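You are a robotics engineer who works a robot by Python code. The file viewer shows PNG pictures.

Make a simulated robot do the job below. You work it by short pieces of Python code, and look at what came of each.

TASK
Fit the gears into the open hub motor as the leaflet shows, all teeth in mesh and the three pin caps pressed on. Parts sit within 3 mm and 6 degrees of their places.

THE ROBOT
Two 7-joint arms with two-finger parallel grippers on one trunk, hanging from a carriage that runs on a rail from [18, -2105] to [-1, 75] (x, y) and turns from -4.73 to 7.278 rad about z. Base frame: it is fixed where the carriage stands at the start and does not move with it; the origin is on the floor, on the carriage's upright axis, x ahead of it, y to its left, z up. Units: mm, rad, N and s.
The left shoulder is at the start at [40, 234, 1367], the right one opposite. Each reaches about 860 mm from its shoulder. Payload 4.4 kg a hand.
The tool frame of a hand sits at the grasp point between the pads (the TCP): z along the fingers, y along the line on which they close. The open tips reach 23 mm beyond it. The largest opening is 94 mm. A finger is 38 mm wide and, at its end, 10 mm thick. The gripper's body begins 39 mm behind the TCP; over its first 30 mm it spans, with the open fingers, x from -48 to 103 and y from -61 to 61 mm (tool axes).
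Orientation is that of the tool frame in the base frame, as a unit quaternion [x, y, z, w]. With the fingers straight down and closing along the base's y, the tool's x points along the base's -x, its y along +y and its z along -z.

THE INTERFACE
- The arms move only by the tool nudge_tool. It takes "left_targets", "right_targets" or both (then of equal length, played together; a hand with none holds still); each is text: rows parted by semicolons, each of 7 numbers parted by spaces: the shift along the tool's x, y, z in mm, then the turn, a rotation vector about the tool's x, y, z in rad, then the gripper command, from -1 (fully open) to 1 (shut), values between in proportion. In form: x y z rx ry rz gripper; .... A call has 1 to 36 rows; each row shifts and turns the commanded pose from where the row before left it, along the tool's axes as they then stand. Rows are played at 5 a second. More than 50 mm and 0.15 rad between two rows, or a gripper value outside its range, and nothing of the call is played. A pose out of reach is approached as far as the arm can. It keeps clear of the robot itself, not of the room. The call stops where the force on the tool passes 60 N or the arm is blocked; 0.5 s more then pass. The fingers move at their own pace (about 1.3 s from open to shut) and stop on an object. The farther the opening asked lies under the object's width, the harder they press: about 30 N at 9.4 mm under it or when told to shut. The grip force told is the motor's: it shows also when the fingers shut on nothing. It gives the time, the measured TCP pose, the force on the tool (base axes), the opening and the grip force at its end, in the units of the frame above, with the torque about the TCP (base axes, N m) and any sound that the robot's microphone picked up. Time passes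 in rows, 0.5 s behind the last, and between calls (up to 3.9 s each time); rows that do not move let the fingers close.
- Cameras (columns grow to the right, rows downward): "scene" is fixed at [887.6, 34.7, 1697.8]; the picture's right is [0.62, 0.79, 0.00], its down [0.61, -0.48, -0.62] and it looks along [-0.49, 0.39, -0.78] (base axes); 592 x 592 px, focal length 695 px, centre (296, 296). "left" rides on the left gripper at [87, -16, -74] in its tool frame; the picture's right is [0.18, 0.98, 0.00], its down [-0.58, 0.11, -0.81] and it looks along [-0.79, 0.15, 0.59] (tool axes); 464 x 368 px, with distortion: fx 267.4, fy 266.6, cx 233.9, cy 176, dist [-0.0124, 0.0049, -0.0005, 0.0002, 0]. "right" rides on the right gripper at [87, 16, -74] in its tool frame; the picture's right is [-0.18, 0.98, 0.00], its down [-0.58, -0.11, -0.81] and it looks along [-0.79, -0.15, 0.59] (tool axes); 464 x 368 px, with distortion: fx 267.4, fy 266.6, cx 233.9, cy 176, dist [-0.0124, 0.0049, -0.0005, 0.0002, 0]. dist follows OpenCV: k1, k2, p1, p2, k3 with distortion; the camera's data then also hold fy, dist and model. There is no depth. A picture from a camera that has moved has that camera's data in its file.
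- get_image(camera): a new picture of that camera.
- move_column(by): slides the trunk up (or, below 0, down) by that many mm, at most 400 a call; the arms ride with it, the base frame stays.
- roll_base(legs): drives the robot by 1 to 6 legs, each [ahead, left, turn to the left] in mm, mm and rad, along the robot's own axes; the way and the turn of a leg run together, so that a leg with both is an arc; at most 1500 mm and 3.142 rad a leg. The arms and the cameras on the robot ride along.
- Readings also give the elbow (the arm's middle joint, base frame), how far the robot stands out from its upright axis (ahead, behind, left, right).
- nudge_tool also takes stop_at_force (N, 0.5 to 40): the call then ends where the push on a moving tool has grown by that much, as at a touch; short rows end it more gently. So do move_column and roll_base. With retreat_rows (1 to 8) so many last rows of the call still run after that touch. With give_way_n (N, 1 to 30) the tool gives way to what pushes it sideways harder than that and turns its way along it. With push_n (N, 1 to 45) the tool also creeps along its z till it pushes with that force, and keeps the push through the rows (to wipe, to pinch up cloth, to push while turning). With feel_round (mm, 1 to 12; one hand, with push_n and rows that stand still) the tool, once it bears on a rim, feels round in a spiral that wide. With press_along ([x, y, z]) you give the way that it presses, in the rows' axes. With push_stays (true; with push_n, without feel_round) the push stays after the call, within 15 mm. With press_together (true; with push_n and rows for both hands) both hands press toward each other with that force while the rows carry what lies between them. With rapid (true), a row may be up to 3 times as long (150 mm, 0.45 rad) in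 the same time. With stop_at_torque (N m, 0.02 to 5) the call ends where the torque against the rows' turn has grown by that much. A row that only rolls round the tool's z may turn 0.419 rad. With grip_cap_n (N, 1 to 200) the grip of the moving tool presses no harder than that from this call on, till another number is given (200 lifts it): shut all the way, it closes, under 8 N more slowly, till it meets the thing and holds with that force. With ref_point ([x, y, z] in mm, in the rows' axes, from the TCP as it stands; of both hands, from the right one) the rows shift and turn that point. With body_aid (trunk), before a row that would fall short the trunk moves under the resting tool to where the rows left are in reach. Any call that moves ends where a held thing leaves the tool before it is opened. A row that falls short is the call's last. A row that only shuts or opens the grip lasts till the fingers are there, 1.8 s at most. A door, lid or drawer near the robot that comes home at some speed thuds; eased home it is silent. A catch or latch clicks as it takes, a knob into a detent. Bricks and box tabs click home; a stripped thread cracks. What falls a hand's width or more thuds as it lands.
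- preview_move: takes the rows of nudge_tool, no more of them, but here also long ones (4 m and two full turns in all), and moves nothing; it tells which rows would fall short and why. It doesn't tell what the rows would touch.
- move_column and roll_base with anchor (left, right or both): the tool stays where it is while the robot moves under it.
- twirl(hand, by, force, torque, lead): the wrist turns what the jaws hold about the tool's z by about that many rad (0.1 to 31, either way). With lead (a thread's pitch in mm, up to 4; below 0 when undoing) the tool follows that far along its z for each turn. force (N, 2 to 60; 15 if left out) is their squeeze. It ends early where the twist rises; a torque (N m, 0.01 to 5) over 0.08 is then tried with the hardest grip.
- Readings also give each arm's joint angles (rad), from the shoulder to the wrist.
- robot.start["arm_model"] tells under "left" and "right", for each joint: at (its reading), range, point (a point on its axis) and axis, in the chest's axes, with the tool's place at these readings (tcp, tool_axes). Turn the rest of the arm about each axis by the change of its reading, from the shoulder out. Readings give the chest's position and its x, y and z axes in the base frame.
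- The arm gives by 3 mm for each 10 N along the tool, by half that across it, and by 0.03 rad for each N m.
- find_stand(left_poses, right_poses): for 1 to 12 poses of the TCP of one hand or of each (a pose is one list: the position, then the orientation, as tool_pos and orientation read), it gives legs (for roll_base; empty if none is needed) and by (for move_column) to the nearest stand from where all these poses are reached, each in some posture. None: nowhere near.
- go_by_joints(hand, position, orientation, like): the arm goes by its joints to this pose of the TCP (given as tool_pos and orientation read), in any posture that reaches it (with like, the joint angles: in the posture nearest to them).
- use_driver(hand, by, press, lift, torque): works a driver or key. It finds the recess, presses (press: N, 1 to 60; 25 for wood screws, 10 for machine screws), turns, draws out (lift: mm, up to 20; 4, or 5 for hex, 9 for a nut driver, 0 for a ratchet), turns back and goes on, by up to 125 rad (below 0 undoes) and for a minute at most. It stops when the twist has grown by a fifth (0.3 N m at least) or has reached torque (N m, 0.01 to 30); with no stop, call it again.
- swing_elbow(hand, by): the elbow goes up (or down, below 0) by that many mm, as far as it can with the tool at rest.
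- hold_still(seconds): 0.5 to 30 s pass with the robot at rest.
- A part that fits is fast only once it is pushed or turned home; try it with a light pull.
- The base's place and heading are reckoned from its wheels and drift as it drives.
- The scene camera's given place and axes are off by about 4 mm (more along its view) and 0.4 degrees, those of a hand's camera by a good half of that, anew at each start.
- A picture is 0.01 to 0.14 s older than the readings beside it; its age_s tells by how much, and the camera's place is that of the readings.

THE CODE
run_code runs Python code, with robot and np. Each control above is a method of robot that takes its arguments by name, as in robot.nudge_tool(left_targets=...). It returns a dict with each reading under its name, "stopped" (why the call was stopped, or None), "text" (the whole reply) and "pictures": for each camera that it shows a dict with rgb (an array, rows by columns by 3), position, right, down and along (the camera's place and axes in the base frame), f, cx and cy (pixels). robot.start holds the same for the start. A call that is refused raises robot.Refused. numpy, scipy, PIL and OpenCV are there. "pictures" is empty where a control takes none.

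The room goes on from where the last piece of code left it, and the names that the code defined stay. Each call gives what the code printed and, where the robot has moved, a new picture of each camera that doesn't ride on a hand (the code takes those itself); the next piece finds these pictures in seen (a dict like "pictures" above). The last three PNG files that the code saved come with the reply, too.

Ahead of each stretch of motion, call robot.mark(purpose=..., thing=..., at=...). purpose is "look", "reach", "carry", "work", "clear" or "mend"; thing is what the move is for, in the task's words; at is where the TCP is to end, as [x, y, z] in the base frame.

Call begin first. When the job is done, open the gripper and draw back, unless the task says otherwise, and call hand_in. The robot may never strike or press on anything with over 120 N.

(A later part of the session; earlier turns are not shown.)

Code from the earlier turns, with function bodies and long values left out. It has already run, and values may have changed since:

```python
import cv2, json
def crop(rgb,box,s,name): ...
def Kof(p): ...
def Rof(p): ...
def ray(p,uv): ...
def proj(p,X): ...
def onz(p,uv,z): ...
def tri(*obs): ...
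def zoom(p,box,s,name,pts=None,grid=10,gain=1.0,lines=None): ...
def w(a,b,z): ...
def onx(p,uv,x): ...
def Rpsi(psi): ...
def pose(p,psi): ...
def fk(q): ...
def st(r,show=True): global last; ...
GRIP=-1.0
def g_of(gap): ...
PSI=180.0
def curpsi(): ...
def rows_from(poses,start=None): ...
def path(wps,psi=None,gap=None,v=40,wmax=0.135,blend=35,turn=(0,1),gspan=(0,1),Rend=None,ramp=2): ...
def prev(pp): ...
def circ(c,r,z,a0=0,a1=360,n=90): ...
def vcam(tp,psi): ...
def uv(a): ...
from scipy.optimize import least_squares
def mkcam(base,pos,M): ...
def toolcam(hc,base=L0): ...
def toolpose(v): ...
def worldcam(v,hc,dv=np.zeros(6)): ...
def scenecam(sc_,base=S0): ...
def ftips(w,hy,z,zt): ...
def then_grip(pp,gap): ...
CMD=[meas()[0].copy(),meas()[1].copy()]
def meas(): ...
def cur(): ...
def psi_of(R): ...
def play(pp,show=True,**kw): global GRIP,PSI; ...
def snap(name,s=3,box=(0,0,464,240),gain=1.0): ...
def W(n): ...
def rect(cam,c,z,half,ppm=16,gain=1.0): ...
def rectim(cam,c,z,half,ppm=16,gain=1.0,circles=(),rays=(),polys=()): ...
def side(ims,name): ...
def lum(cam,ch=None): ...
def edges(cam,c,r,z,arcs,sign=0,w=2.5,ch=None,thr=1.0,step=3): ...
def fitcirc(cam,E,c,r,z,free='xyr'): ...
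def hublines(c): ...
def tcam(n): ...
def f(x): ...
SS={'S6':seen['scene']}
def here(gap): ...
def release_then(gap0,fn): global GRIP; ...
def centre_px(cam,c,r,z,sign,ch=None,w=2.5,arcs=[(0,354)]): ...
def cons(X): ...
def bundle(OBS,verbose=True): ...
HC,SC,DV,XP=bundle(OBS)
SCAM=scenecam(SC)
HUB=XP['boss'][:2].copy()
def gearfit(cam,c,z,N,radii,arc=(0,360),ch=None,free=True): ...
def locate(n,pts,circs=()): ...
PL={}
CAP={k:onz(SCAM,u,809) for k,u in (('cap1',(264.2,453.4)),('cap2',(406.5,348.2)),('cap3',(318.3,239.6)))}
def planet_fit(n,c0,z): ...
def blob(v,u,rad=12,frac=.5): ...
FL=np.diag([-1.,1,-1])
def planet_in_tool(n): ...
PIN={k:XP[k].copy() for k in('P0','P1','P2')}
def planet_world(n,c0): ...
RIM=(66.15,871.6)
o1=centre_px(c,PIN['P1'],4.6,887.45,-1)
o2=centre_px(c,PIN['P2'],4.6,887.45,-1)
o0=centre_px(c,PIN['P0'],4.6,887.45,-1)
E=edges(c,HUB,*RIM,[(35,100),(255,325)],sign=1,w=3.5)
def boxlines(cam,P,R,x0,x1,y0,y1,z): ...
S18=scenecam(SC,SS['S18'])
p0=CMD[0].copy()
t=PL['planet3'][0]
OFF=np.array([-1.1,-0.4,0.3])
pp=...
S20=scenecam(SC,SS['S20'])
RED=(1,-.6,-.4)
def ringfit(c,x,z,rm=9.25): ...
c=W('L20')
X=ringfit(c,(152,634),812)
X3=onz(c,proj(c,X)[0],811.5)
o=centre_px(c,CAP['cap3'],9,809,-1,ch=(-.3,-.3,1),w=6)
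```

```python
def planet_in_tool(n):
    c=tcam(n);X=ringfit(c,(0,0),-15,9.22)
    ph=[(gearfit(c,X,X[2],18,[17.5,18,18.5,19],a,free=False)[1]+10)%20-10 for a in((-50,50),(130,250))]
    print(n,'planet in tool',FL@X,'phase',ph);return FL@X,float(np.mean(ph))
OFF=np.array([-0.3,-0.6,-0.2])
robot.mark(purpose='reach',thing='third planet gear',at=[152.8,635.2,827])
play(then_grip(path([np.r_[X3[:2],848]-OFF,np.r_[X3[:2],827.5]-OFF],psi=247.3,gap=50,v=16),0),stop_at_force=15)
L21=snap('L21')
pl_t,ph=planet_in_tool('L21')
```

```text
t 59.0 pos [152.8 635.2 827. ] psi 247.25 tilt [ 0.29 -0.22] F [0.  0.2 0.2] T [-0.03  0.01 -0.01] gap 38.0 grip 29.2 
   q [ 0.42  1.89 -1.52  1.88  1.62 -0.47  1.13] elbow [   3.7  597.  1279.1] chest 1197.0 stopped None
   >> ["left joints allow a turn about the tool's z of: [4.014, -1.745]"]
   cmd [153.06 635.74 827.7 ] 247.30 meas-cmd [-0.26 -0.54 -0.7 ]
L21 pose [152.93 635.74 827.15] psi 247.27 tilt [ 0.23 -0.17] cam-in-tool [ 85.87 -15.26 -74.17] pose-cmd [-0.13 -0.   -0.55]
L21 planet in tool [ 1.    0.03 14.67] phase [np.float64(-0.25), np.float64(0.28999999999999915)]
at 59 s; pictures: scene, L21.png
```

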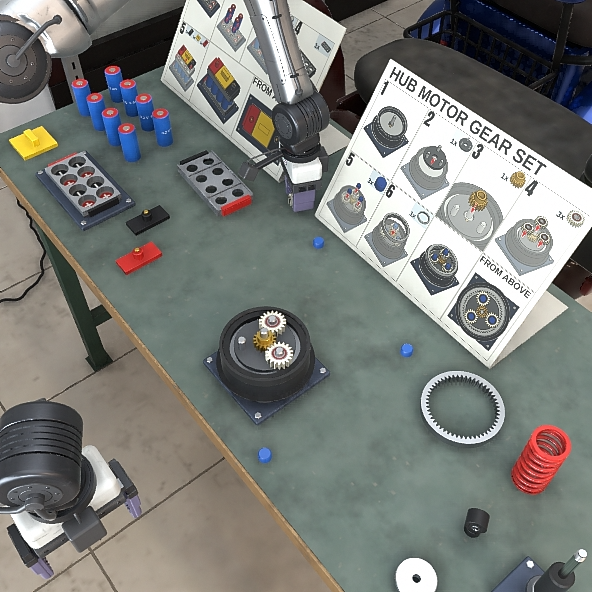

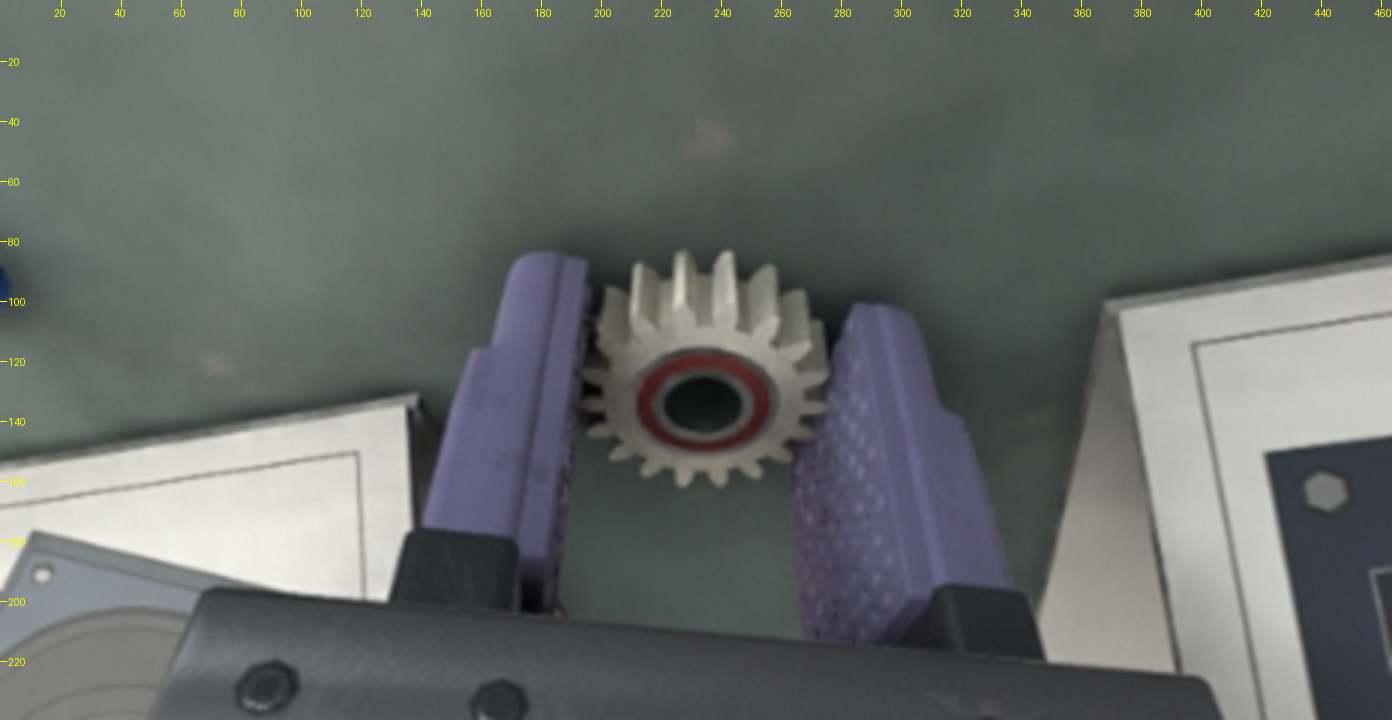

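```python
pl_t=np.array([0.5,0.08,15.2])
psi=243.6;t=PIN['P2'][:2]-(Rpsi(psi)@pl_t)[:2];zt=887.5+pl_t[2]+12+4
OFF=np.array([-0.5,-1.2,-0.2]);p0=CMD[0].copy()
robot.mark(purpose='carry',thing='third planet gear',at=[t[0],t[1],894.5])
pp=path([[p0[0],p0[1]-3,875],[200,560,935],np.r_[t+[-12,6],950]-OFF,np.r_[t,930]-OFF,np.r_[t,zt]-OFF],psi=psi,v=42,blend=28);prev(pp)
play(pp)
L22=snap('L22')
pl2,ph=planet_in_tool('L22')
SS['S22']=robot.get_image(camera='scene')['pictures']['scene']
```

```text
14 rows; every row is in reach
t 62.1 pos [397.8 335.8 916.3] psi 243.60 tilt [-0.1  -0.06] F [ 0.3 -0.1 -0.3] T [ 0.01 -0.03  0.02] gap 38.0 grip 29.7 
   q [ 0.64  1.13 -0.82  2.15  1.21 -1.66  1.98] elbow [ 164.9  562.3 1063.7] chest 1195.4 stopped None
   >> ["left joints allow a turn about the tool's z of: [5.061, -1.047]"]
   cmd [398.31 335.86 918.9 ] 243.60 meas-cmd [-0.51 -0.06 -2.6 ]
L22 pose [397.9  336.14 917.38] psi 243.67 tilt [-0.14 -0.02] cam-in-tool [ 86.22 -15.42 -76.07] pose-cmd [-0.41  0.29 -1.52]
L22 planet in tool [ 0.77  0.06 15.06] phase [np.float64(1.2699999999999996), np.float64(0.09999999999999964)]
at 62 s; pictures: scene, L22.png
```

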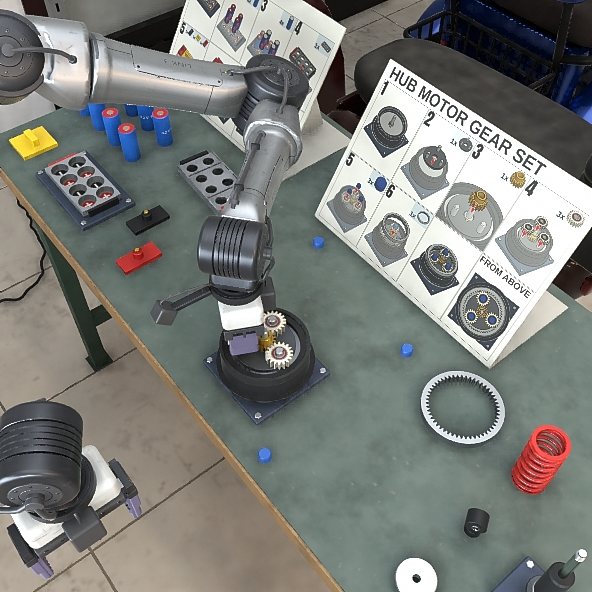

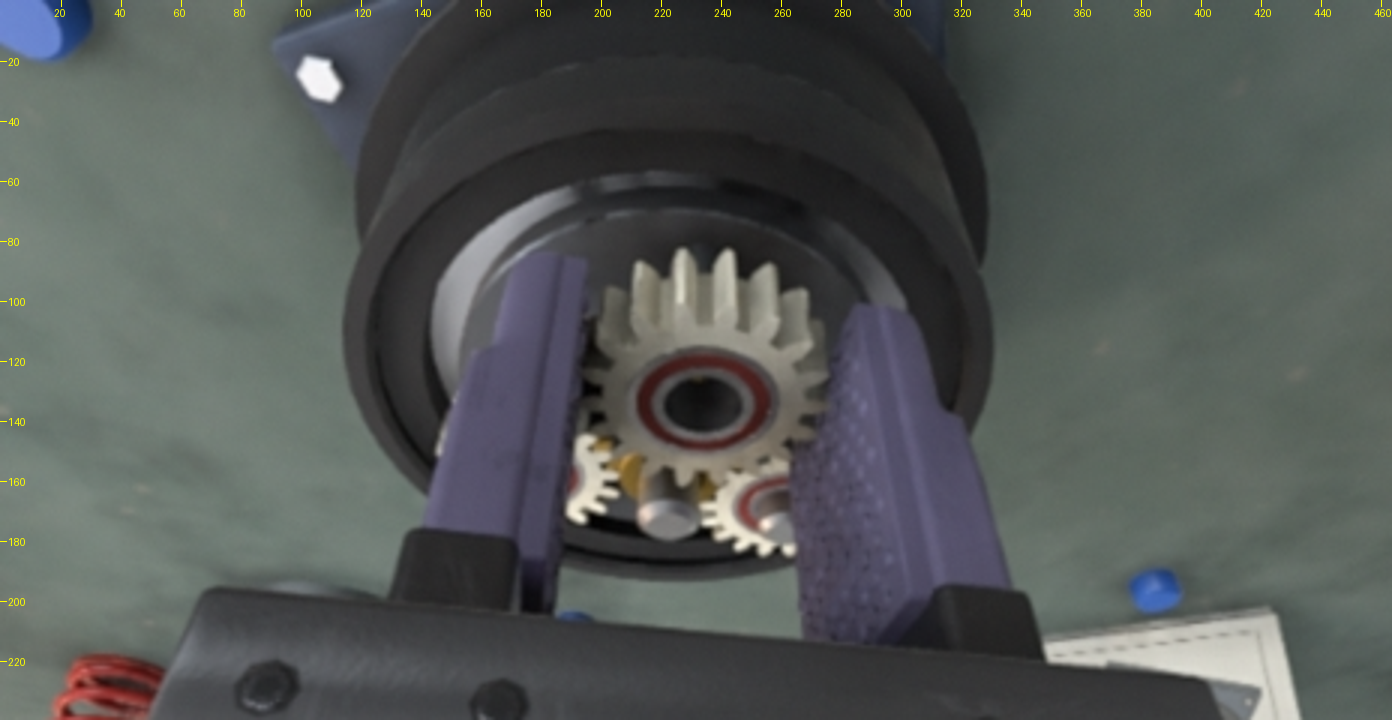

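```python
c=W('L22')
o=centre_px(c,HUB,4.5,901.74,-1,arcs=[(-40,180)],w=3);print(o)
b=blob(L22,(106,26));print(b,proj(c,XP['b2']))
E=edges(c,HUB,*RIM,[(-30,22),(52,90),(140,170)],sign=1,w=3.5);print('rim',fitcirc(c,E,HUB,*RIM))
c=locate('L22',[(XP['shaft'],o[0]),(XP['b2'],b)],[(E,HUB,*RIM)])
pl_t=np.array([0.65,0.06,15.15])
bot=c['P']+c['R']@(pl_t+[0,0,12]);print('planet bottom',bot,'pin',PIN['P2'],PIN['P2']-bot)
zoom(c,(100,20,360,200),5,'a.png',gain=1.5,pts=E,lines=[proj(c,circ(PIN['P2'],6,867.5)),proj(c,circ(PIN['P1'],4.6,887.45)),proj(c,circ(HUB,4.5,901.74))])
side([zoom(SS[k],(232,330,252,352),20,'b.png',grid=5) for k in('S8','S20')],'b.png')
```

```text
(array([222.39, 173.33]), array([412.07, 363.68,   5.76, 901.74]), 0.107, 35)
(105.78995425787343, 25.925270334215462) [[104.62  24.64]]
rim (array([412.68, 365.7 ,  66.08, 871.6 ]), 0.08, 35)
 res [[0.0, 1.39], [-0.04, 0.45]]
 circ 66.15 35 -0.01 0.18
L22 dv [-0.04 -0.69 -0.07] [-0.27  0.01  0.04] true [397.86 335.45 917.31] true-cmd [-0.45 -0.41 -1.59]
planet bottom [397.45 334.75 890.16] pin [397.52 334.24 887.49] [ 0.07 -0.51 -2.67]
at 62 s; pictures: a.png, b.png
```

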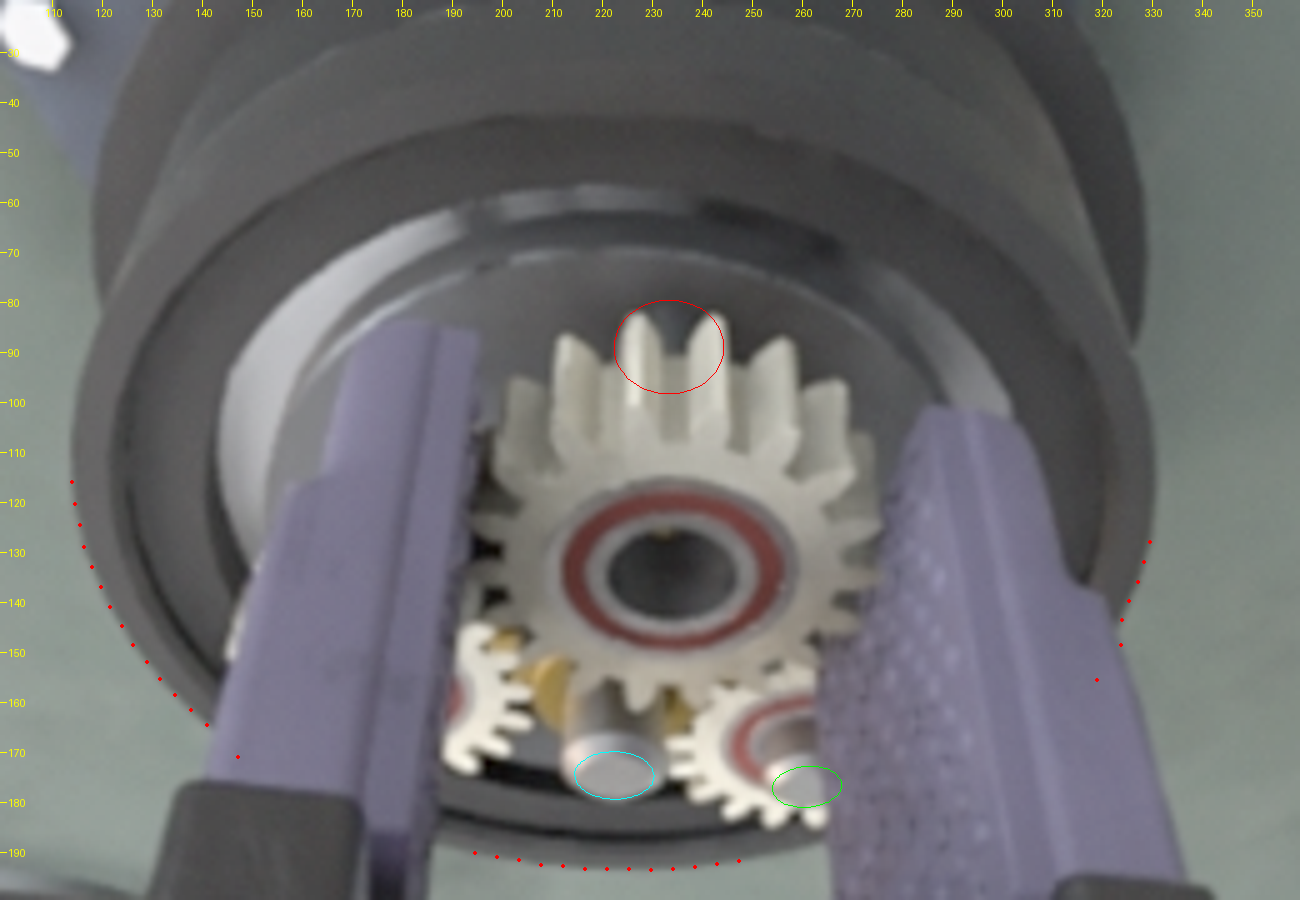

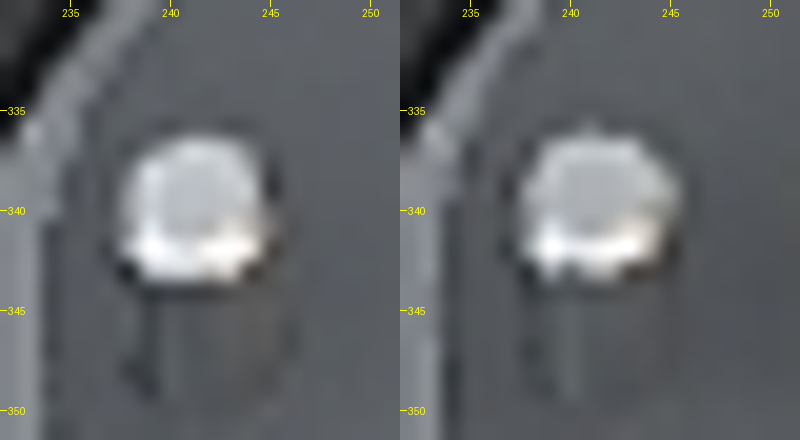

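```python
c=locate('L22',[(XP['shaft'],(222.4,174.7)),(XP['b2'],b)],[(E,HUB,*RIM)])
PIN['P2']=np.array([397.25,334.1,887.45])
bot=c['P']+c['R']@(pl_t+[0,0,12]);print('planet bottom',bot,PIN['P2']-bot)
S22=scenecam(SC,SS['S22'])
zoom(S22,(212,315,300,375),14,'a.png',grid=5,lines=[boxlines(S22,c['P'],c['R'],-18.5,18.5,-29,-19,23),boxlines(S22,c['P'],c['R'],-27,27,-46,46,-39)])
```

```text
res [[0.03, 0.25], [-0.05, 0.63]]
 circ 66.15 35 -0.03 0.18
L22 dv [-0.09 -0.94 -0.11] [-0.18 -0.    0.04] true [397.81 335.2  917.27] true-cmd [-0.5  -0.65 -1.63]
planet bottom [397.41 334.55 890.12] [-0.16 -0.45 -2.67]
at 62 s; pictures: a.png
```

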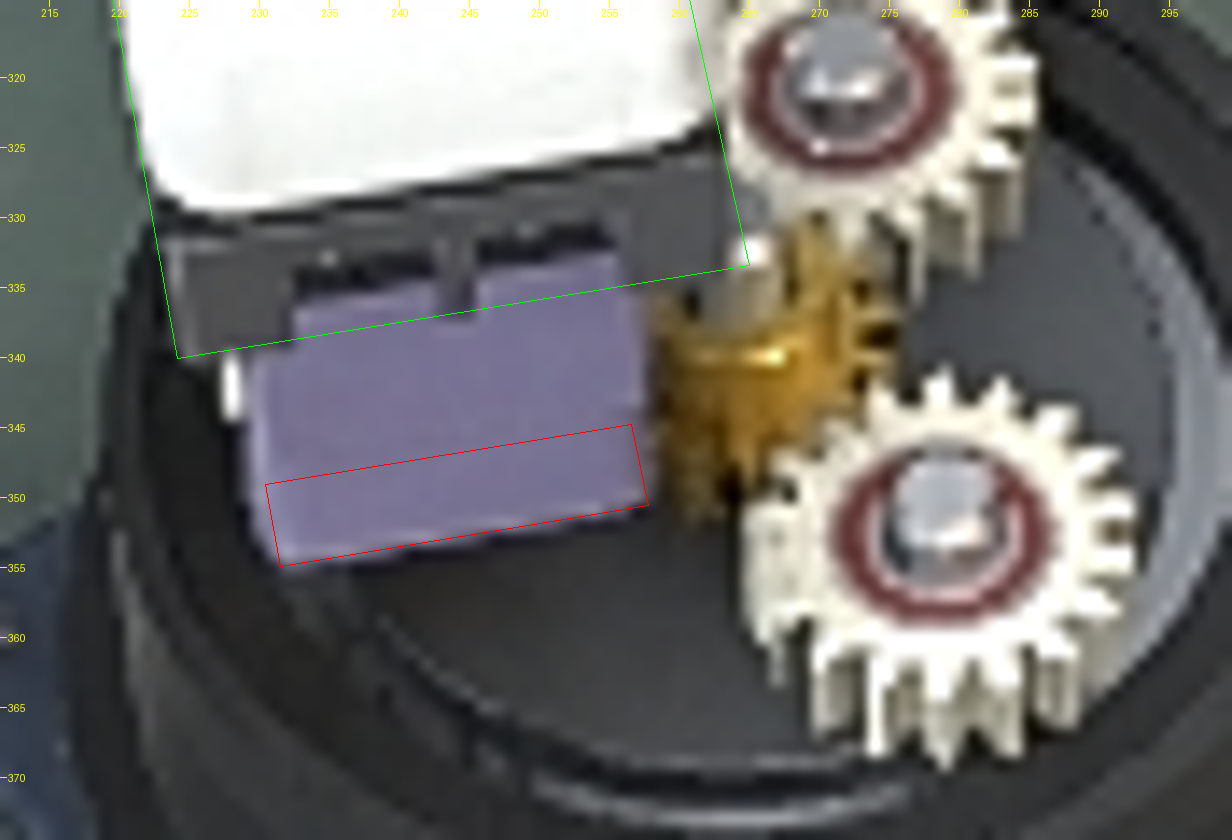

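```python
robot.mark(purpose='work',thing='third planet gear',at=[397.6,334.8,894.5])
p0=CMD[0]+[-0.1,-0.3,0];R1=Rpsi(243.4)
poses=[(p0-[0,0,d],R1,GRIP) for d in (1.5,3.5,6,8.5,11,13.5,17,20,22.5,24.5,26)]
play((poses,243.4),stop_at_force=12)
L23=snap('L23')
```

```text
t 64.6 pos [399.3 334.7 894. ] psi 243.19 tilt [0.1  0.06] F [1.1 2.1 5.3] T [-0.06 -0.03  0.03] gap 38.0 grip 30.3 
   q [ 0.6   1.12 -0.84  2.13  1.16 -1.61  1.96] elbow [ 162.4  561.7 1054.7] chest 1196.1 stopped None
   >> ["left joints allow a turn about the tool's z of: [5.061, -1.047]"]
   cmd [398.21 335.56 892.9 ] 243.40 meas-cmd [ 1.09 -0.86  1.1 ]
L23 pose [399.33 335.86 894.93] psi 243.24 tilt [0.04 0.05] cam-in-tool [ 84.69 -14.49 -75.93] pose-cmd [1.11 0.3  2.03]
at 65 s; pictures: scene, L23.png
```

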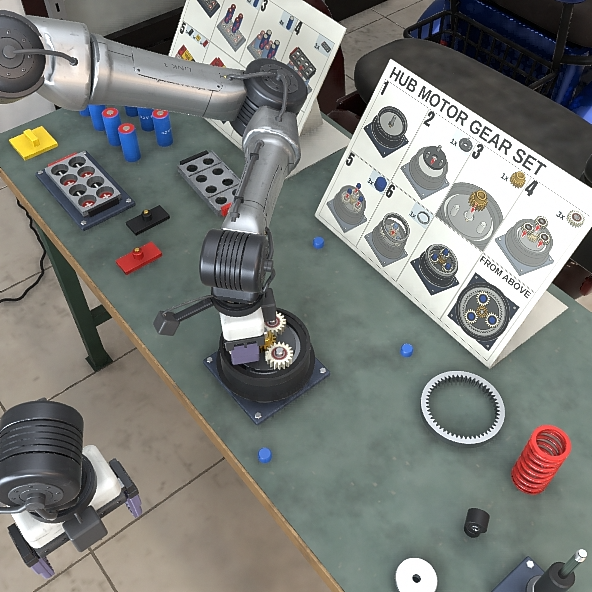

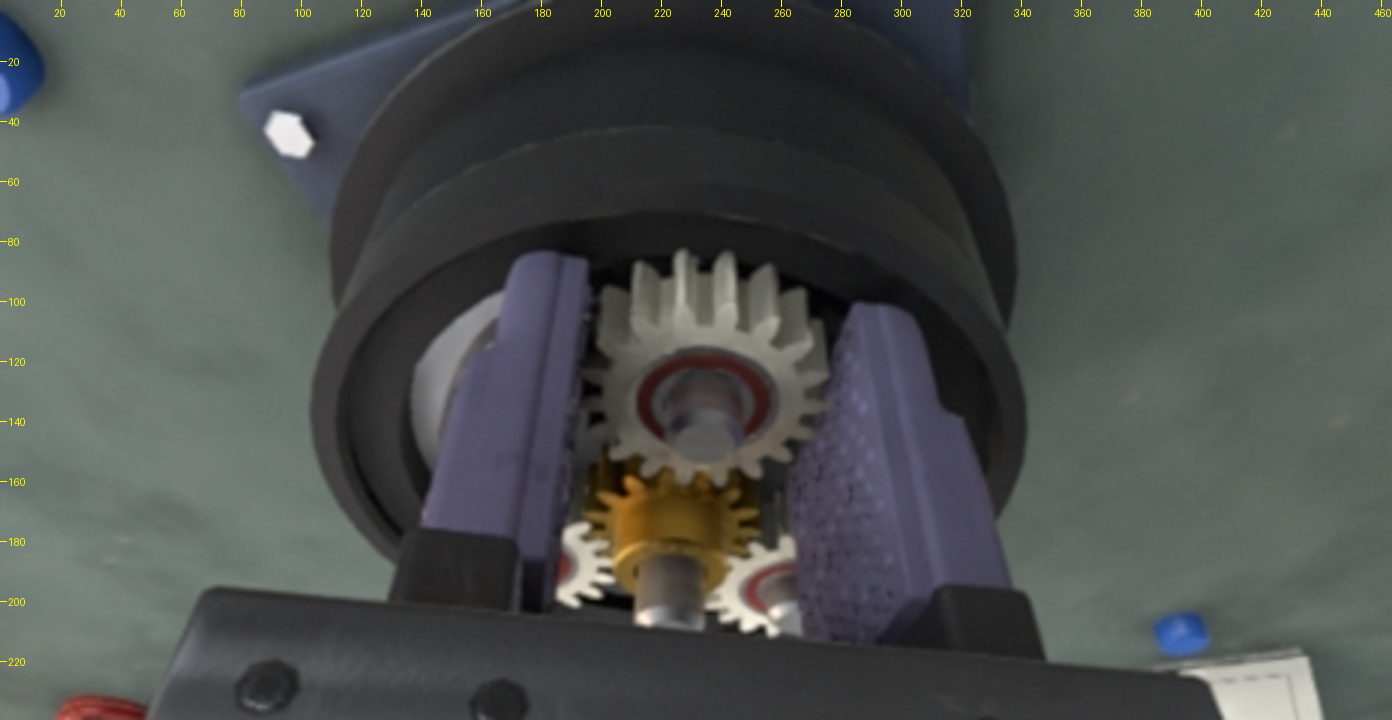

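```python
robot.mark(purpose='clear',thing='third planet gear',at=[398,335,938])
play(([(CMD[0]+[0,0,2.2],CMD[1],g_of(44))],PSI),show=False)
p0=CMD[0].copy();t=CAP['cap1'][:2];OFF=np.array([0.3,-0.8,-0.5])
robot.mark(purpose='reach',thing='first pin cap',at=[t[0],t[1],825.5])
pp=path([p0+[0,0,42],np.r_[t+[-12,5],928]-OFF,np.r_[t,860]-OFF],psi=213,gap=36,turn=(0.17,1),gspan=(0.2,.9),v=35,blend=25)
prev(pp);play(pp)
L24=snap('L24')
SS['S24']=robot.get_image(camera='scene')['pictures']['scene'];S24=scenecam(SC,SS['S24'])
c=W('L24')
side([rectim(c,t,809.5,20,14,circles=[8.3,9]),rectim(S24,HUB,879.5,60,6,rays=[3.06,123.06,243.06])],'a.png')
```

```text
9 rows; every row is in reach
t 67.9 pos [527.5 275.7 861.5] psi 212.99 tilt [0.11 0.03] F [-0.1  0.   0.2] T [-0.01  0.05 -0.02] gap 34.8 grip 0.0 
   q [ 0.83  0.76 -0.98  1.67  1.06 -1.65  1.31] elbow [ 268.   472.8 1014.8] chest 1196.3 stopped None
   >> ["left joints allow a turn about the tool's z of: [4.363, -1.92]"]
   cmd [527.32 276.81 860.5 ] 213.00 meas-cmd [ 0.18 -1.11  1.  ]
L24 pose [526.81 275.76 862.33] psi 212.97 tilt [0.08 0.02] cam-in-tool [ 87.91 -14.29 -75.76] pose-cmd [-0.51 -1.06  1.83]
at 68 s; pictures: scene, L24.png, a.png
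```

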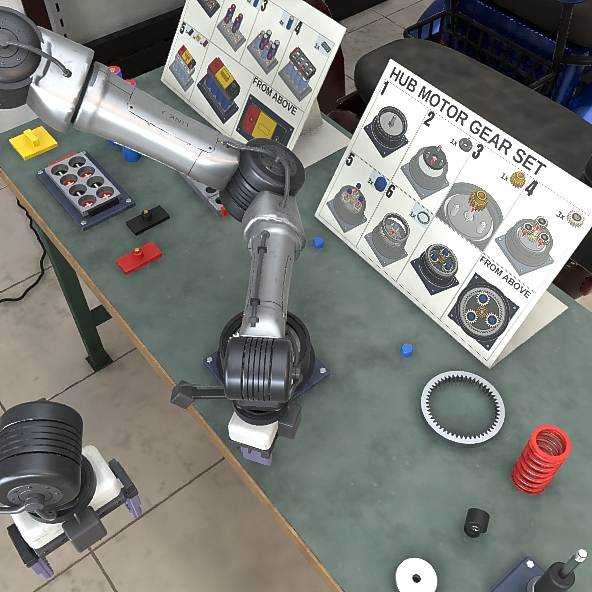

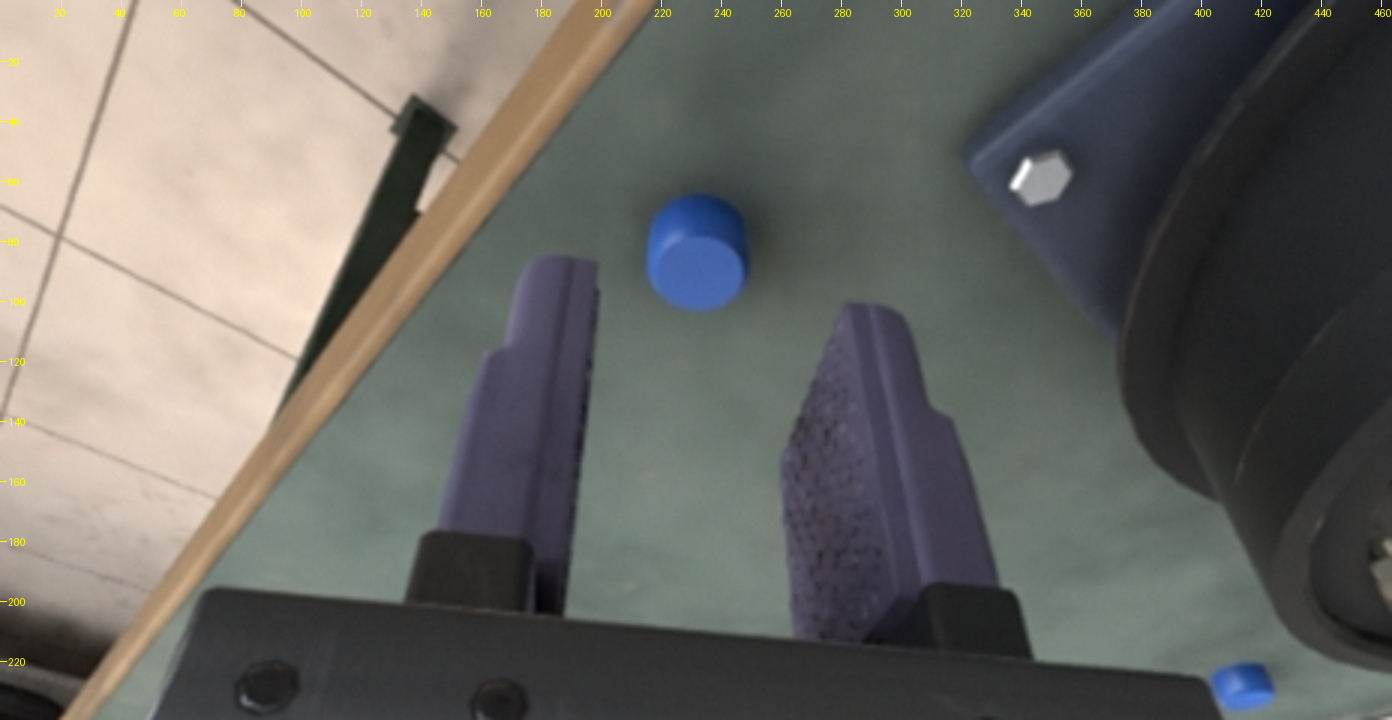

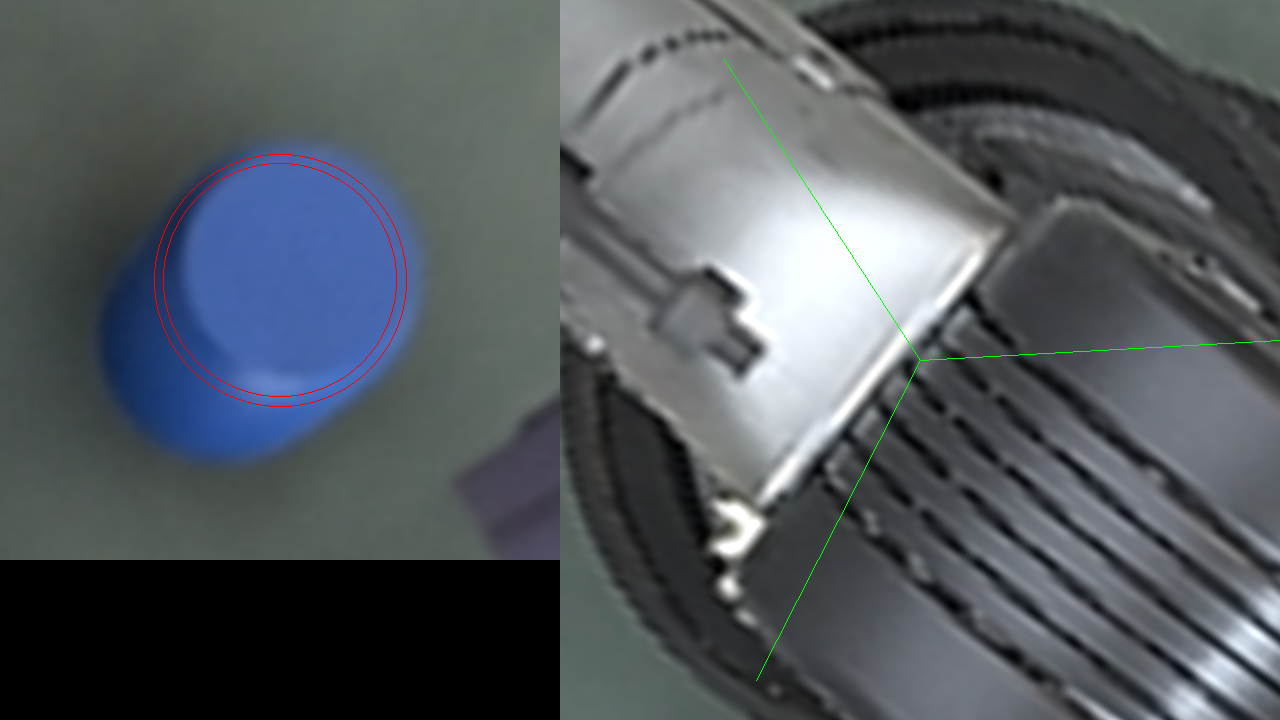

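```python
def capcontour(cam,X):
    u=proj(cam,X)[0];x0,y0=int(u[0])-40,int(u[1])-40;x0=max(x0,0);y0=max(y0,0)
    B=lum(cam,(-.7,-.3,1))[y0:y0+80,x0:x0+80];s=6
    Bu=cv2.resize(B,None,fx=s,fy=s,interpolation=cv2.INTER_CUBIC)
    from scipy.ndimage import maximum_filter,minimum_filter
    hi=maximum_filter(Bu,4*s);lo=minimum_filter(Bu,4*s)
    m=(((Bu>(hi+lo)/2)&(hi>35)&(hi-lo>20))|(lo>30)).astype(np.uint8)
    cs=cv2.findContours(m,cv2.RETR_EXTERNAL,cv2.CHAIN_APPROX_NONE)[0];C=max(cs,key=cv2.contourArea)[:,0,:]
    return ((C+.5)/s-.5+[x0,y0])[::4]
def capmodel(cam,x,y,zb,R,H,ch=1.2):
    P_=np.r_[circ((x,y),R,zb,n=72),circ((x,y),R,zb+H-ch,n=72),circ((x,y),R-ch,zb+H,n=72)]
    u=proj(cam,P_);from scipy.spatial import ConvexHull;h=ConvexHull(u);return u[h.vertices],h.equations
def capfit(cam,C,x0,free):
    x0=np.array(x0,float)
    def f(v):
        x=x0.copy();x[free]=v;eq=capmodel(cam,*x)[1];return (C@eq[:,:2].T+eq[:,2]).max(1)
    s=least_squares(f,x0[free],loss='soft_l1',f_scale=.2,diff_step=None);x0[free]=s.x;return x0,np.median(np.abs(s.fun)).round(2)
b=blob(L24,(347,59.5));print(b,proj(W('L24'),XP['b2']))
c=locate('L24',[(XP['b2'],(348,59.6))])
C=capcontour(c,np.r_[t,805]);x,e=capfit(c,C,[*t,799.7,9.3,10],[0,1,3,4]);print(x,e)
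for n,k in(('L20','cap3'),('L18','cap1'),('L19','cap1'),('L9','cap2'),('L4','cap2'),('L18','cap2')):
    cc_=W(n);print(n,k,capfit(cc_,capcontour(cc_,np.r_[CAP[k][:2],805]),[*CAP[k][:2],799.7,9.3,10],[0,1,3,4]))
h=capmodel(c,*x)[0];zoom(c,(205,55,260,110),16,'a.png',pts=C,lines=[np.r_[h,h[:1]]])
```

```text
(345.91184394479836, 59.56577870278831) [[347.63  59.03]]
 res [[-0.01, -0.01]]
L24 dv [ 0.   -0.27 -0.19] [-0. -0.  0.] true [526.81 275.49 862.14] true-cmd [-0.5  -1.32  1.64]
[528.31 275.91 799.7    9.34  10.72] 0.11
L20 cap3 (array([260.73, 593.78, 799.7 ,   9.48,  10.47]), np.float64(0.14))
L18 cap1 (array([527.67, 275.67, 799.7 ,   9.41,  10.13]), np.float64(0.09))
L19 cap1 (array([527.42, 275.76, 799.7 ,   9.4 ,  10.36]), np.float64(0.13))
L9 cap2 (array([521.84, 554.95, 799.7 ,   9.41,  10.73]), np.float64(0.11))
L4 cap2 (array([523.01, 556.06, 799.7 ,   9.07,  10.9 ]), np.float64(0.16))
L18 cap2 (array([521.67, 555.36, 799.7 ,   9.16,  10.87]), np.float64(0.1))
at 68 s; pictures: a.png
```

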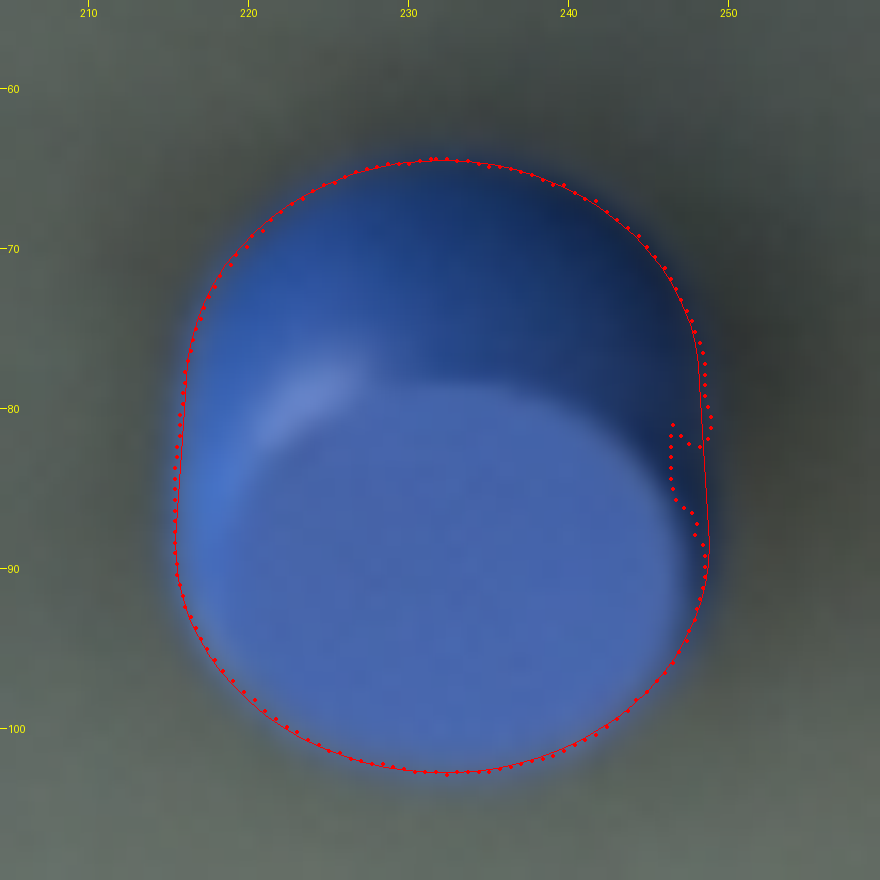

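```python
OFF=np.array([-0.5,-1.4,0.3]);t=np.array([528.1,275.8])
robot.mark(purpose='reach',thing='first pin cap',at=[528.1,275.8,826])
play(then_grip(path([np.r_[t,845]-OFF,np.r_[t,826]-OFF],psi=213,gap=30,v=16),0))
L25=snap('L25')
c=W('L25');print(proj(c,XP['b2']))
side([zoom(L25,(200,85,270,160),10,'a.png'),zoom(L25,(355,80,405,130),14,'a.png',grid=5)],'a.png')
```

```text
t 69.9 pos [526.8 275.7 825.5] psi 212.99 tilt [-0.14  0.08] F [0.4 0.2 0.1] T [ 0.03  0.01 -0.01] gap 17.9 grip 29.5 
   q [ 0.81  0.74 -1.02  1.61  1.04 -1.57  1.29] elbow [ 265.2  467.1 1005. ] chest 1196.3 stopped None
   >> ["left joints allow a turn about the tool's z of: [4.363, -2.269]"]
   cmd [528.6 277.2 825.7] 213.00 meas-cmd [-1.8 -1.5 -0.2]
L25 pose [527.31 276.42 826.39] psi 212.94 tilt [-0.11  0.07] cam-in-tool [ 85.36 -14.33 -75.72] pose-cmd [-1.29 -0.78  0.69]
[[369.87 104.32]]
at 70 s; pictures: scene, L25.png, a.png
```

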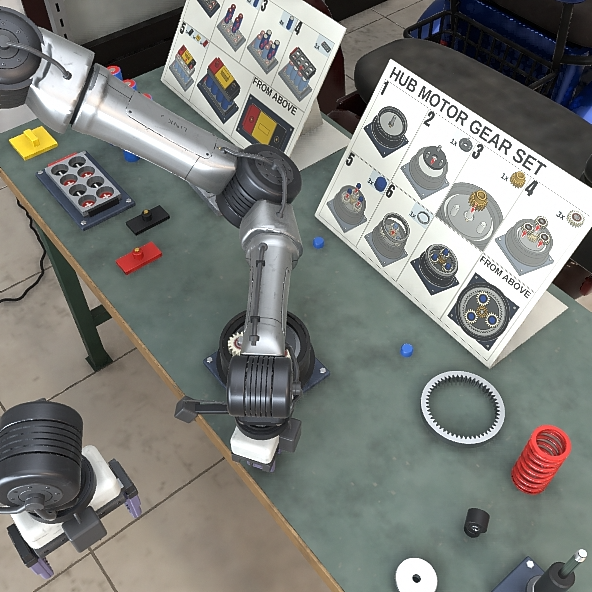

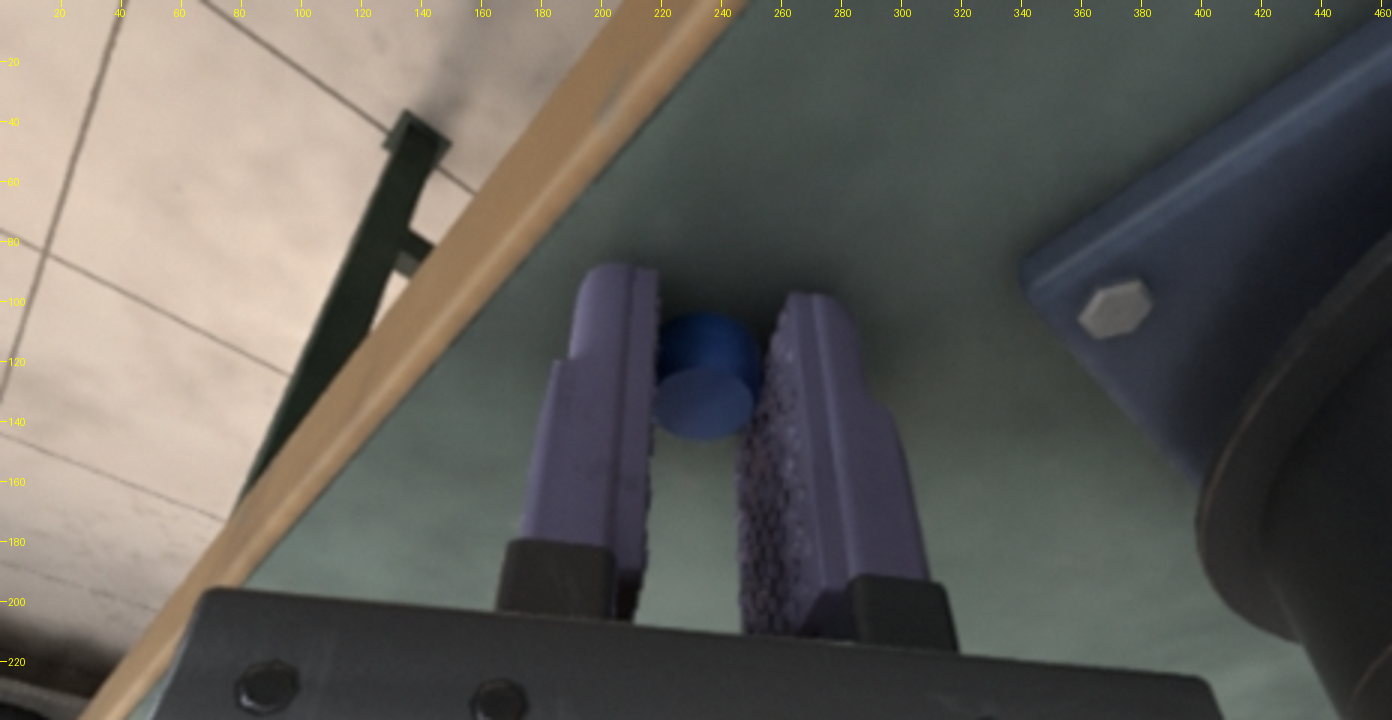

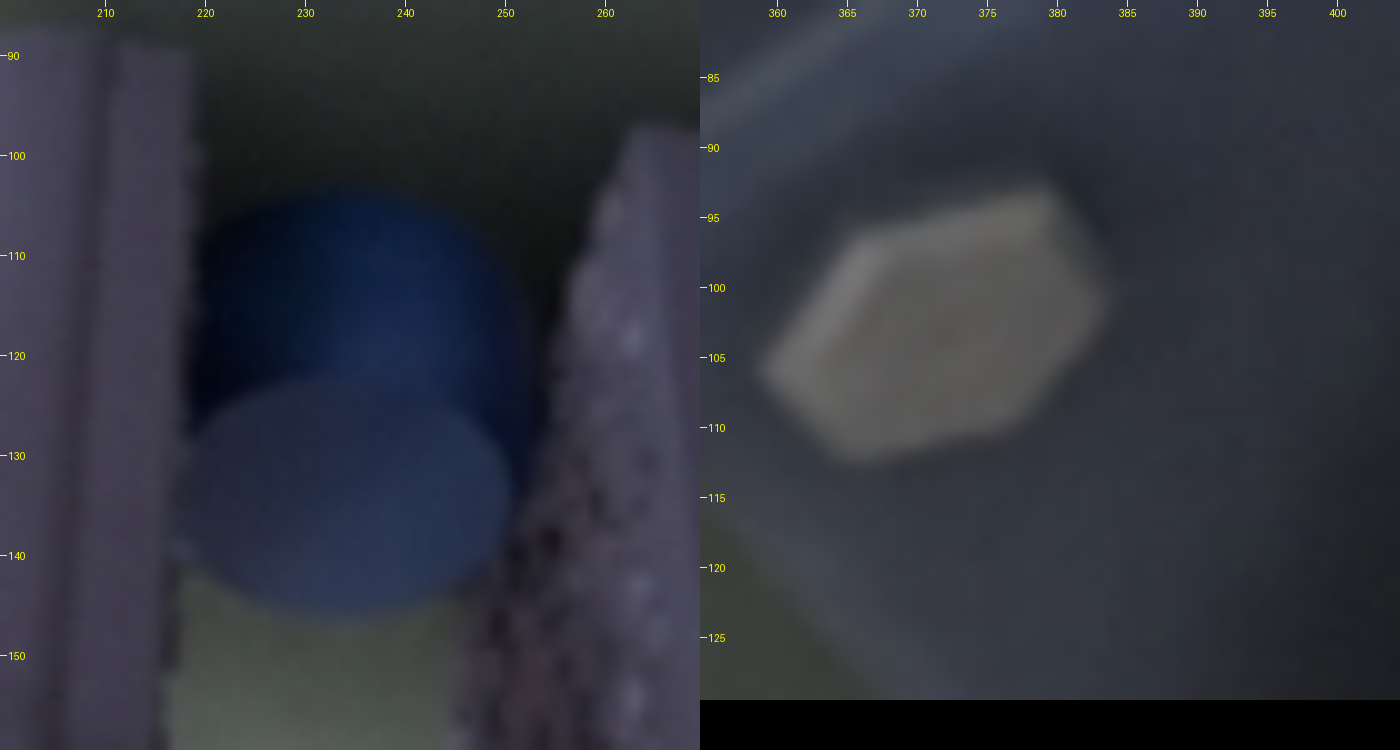

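```python
c=locate('L25',[(XP['b2'],(372.3,104.0))])
top=onz(c,(233.5,134.6),810.2);cap_t=c['R'].T@(top-c['P']);print(top,cap_t)
psi=183.5;t=PIN['P0'][:2]-(Rpsi(psi)@cap_t)[:2];zt=887.5+cap_t[2]+10.5+14
OFF=np.array([-0.8,-0.8,0]);p0=CMD[0].copy()
robot.mark(purpose='carry',thing='first pin cap',at=[t[0],t[1],906])
pp=path([[p0[0],p0[1],920],np.r_[t+[12,-12],948]-OFF,np.r_[t,zt]-OFF],psi=psi,v=35,blend=45,turn=(.05,1))
play(pp)
L26=snap('L26')
zoom(L26,(195,70,275,160),11,'a.png',grid=5,gain=1.3)
```

```text
res [[-0.02, -0.0]]
L25 dv [ 0.79 -0.32 -0.24] [-0. -0.  0.] true [528.1  276.1  826.16] true-cmd [-0.5  -1.1   0.46]
[528.12 276.2  810.2 ] [-0.08  0.04 15.96]
t 72.1 pos [445.5 366.  928.1] psi 183.44 tilt [-0.01  0.23] F [0.1 0.7 0.8] T [ 0.02 -0.01  0.05] gap 18.1 grip 30.2 
   q [ 0.8   1.13 -0.92  1.98  1.26 -1.63  0.8 ] elbow [ 183.7  562.2 1082.2] chest 1196.3 stopped None
   >> ["left joints allow a turn about the tool's z of: [3.84, -2.269]"]
   cmd [446.13 366.17 927.96] 183.50 meas-cmd [-0.63 -0.17  0.14]
L26 pose [445.18 366.68 928.61] psi 183.42 tilt [-0.04  0.27] cam-in-tool [ 87.4  -13.89 -75.07] pose-cmd [-0.95  0.51  0.65]
at 72 s; pictures: scene, L26.png, a.png
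```

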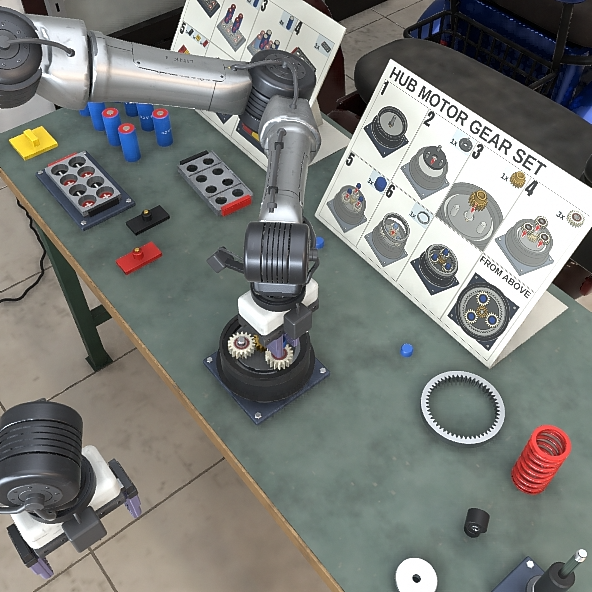

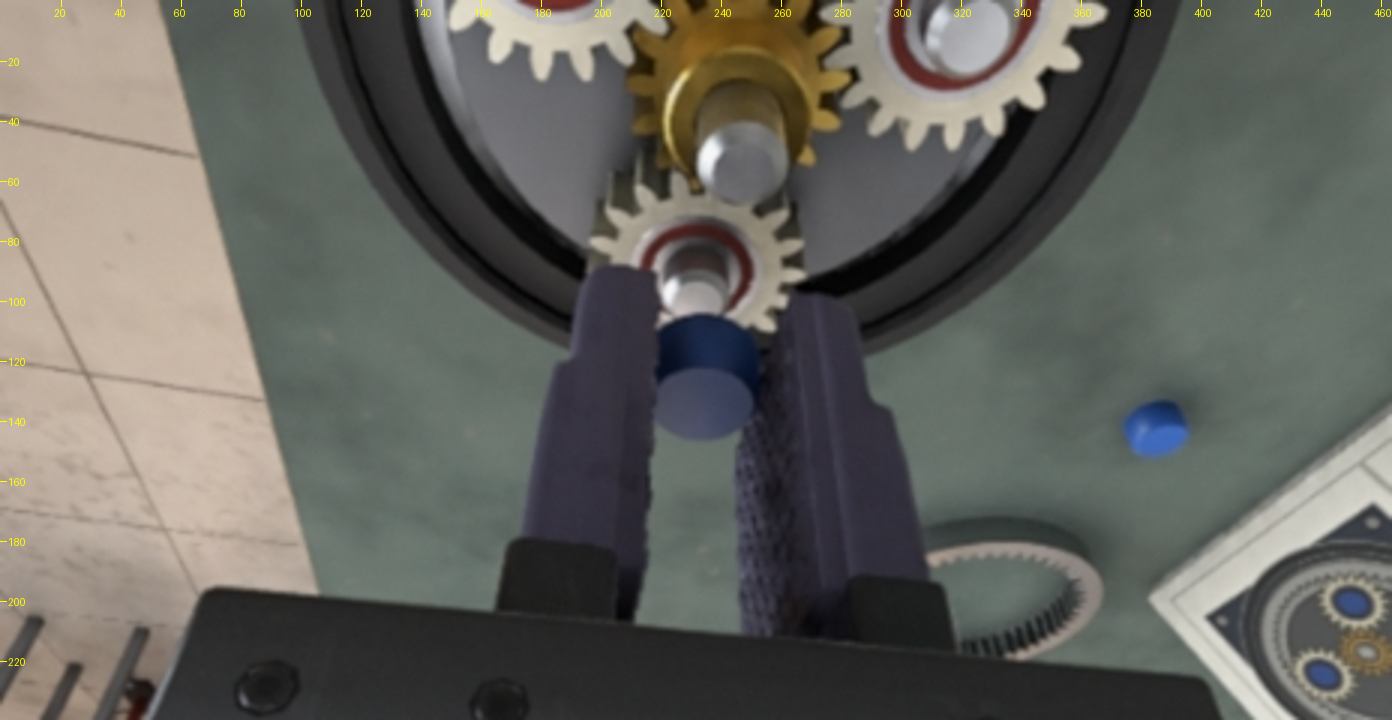

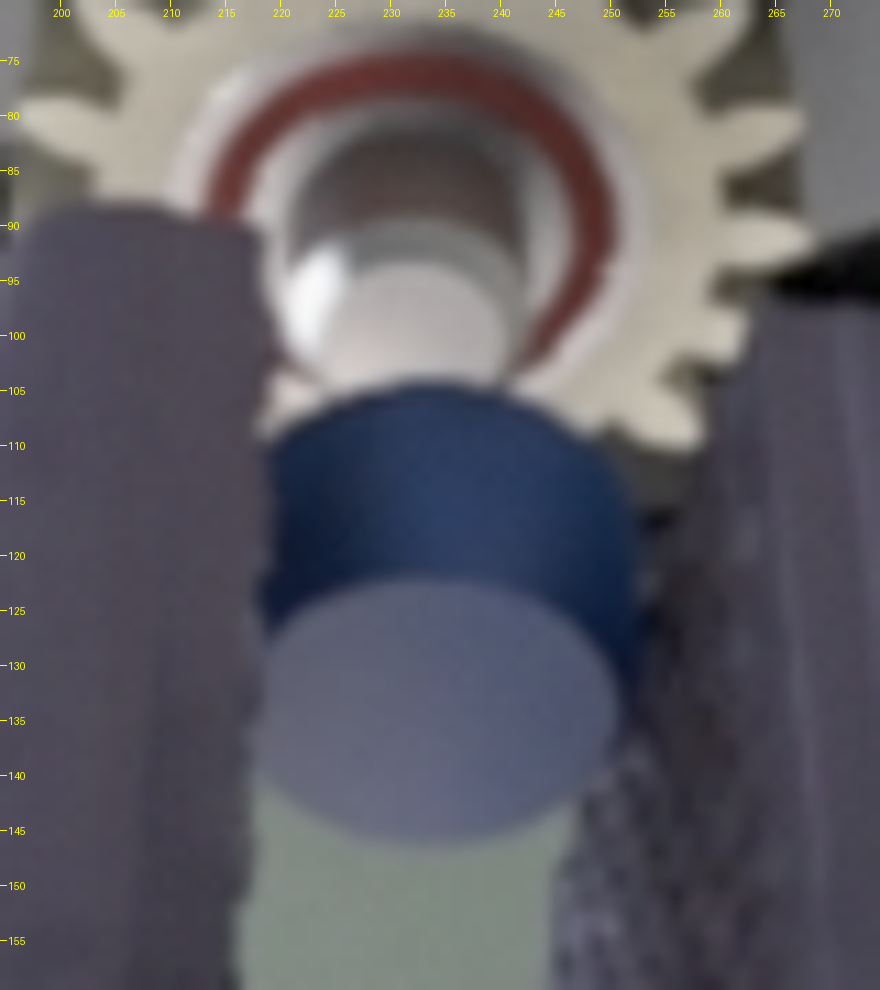

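```python
c=W('L26')
E=edges(c,HUB,*RIM,[(28,100),(265,335)],sign=1,w=3.5);print('rim',fitcirc(c,E,HUB,*RIM))
o=centre_px(c,HUB,4.5,901.74,0,w=2.5);print(o)
c=locate('L26',[],[(E,HUB,*RIM)])
o1=centre_px(c,PIN['P1'],4.6,887.45,-1,arcs=[(-100,100)]);print('P1',o1)
o0=centre_px(c,PIN['P0'],4.6,887.45,-1,arcs=[(80,240)]);print('P0',o0,onz(c,(231.9,100.7),887.45))
bot=c['P']+c['R']@(cap_t+[0,0,10.5]);print('cap bottom',bot)
zoom(c,(190,0,390,150),7,'a.png',gain=1.2,lines=[proj(c,circ(o0[1],4.6,887.45)),proj(c,circ(o1[1],4.6,887.45)),proj(c,circ(HUB,4.5,901.74)),proj(c,circ(bot,9.4,bot[2])),proj(c,circ(o0[1],9.25,879.5))])
```

```text
rim (array([412.57, 364.46,  66.01, 871.6 ]), 0.043, 41)
(array([247.44,  58.6 ]), array([412.78, 364.49,   4.57, 901.74]), 0.173, 53)
 circ 66.15 41 -0.0 0.04
L26 dv [-0.31 -0.57  0.23] [-0.01  0.01  0.  ] true [444.87 366.11 928.84] true-cmd [-1.26 -0.06  0.88]
P1 (array([324.5 ,  12.18]), array([393.76, 391.28,   4.64, 887.45]), 0.025, 26)
P0 (array([231.65, 100.75]), array([445.24, 365.44,   4.63, 887.45]), 0.023, 24) [445.18 365.56 887.45]
cap bottom [444.92 366.28 902.38]
at 72 s; pictures: a.png
```

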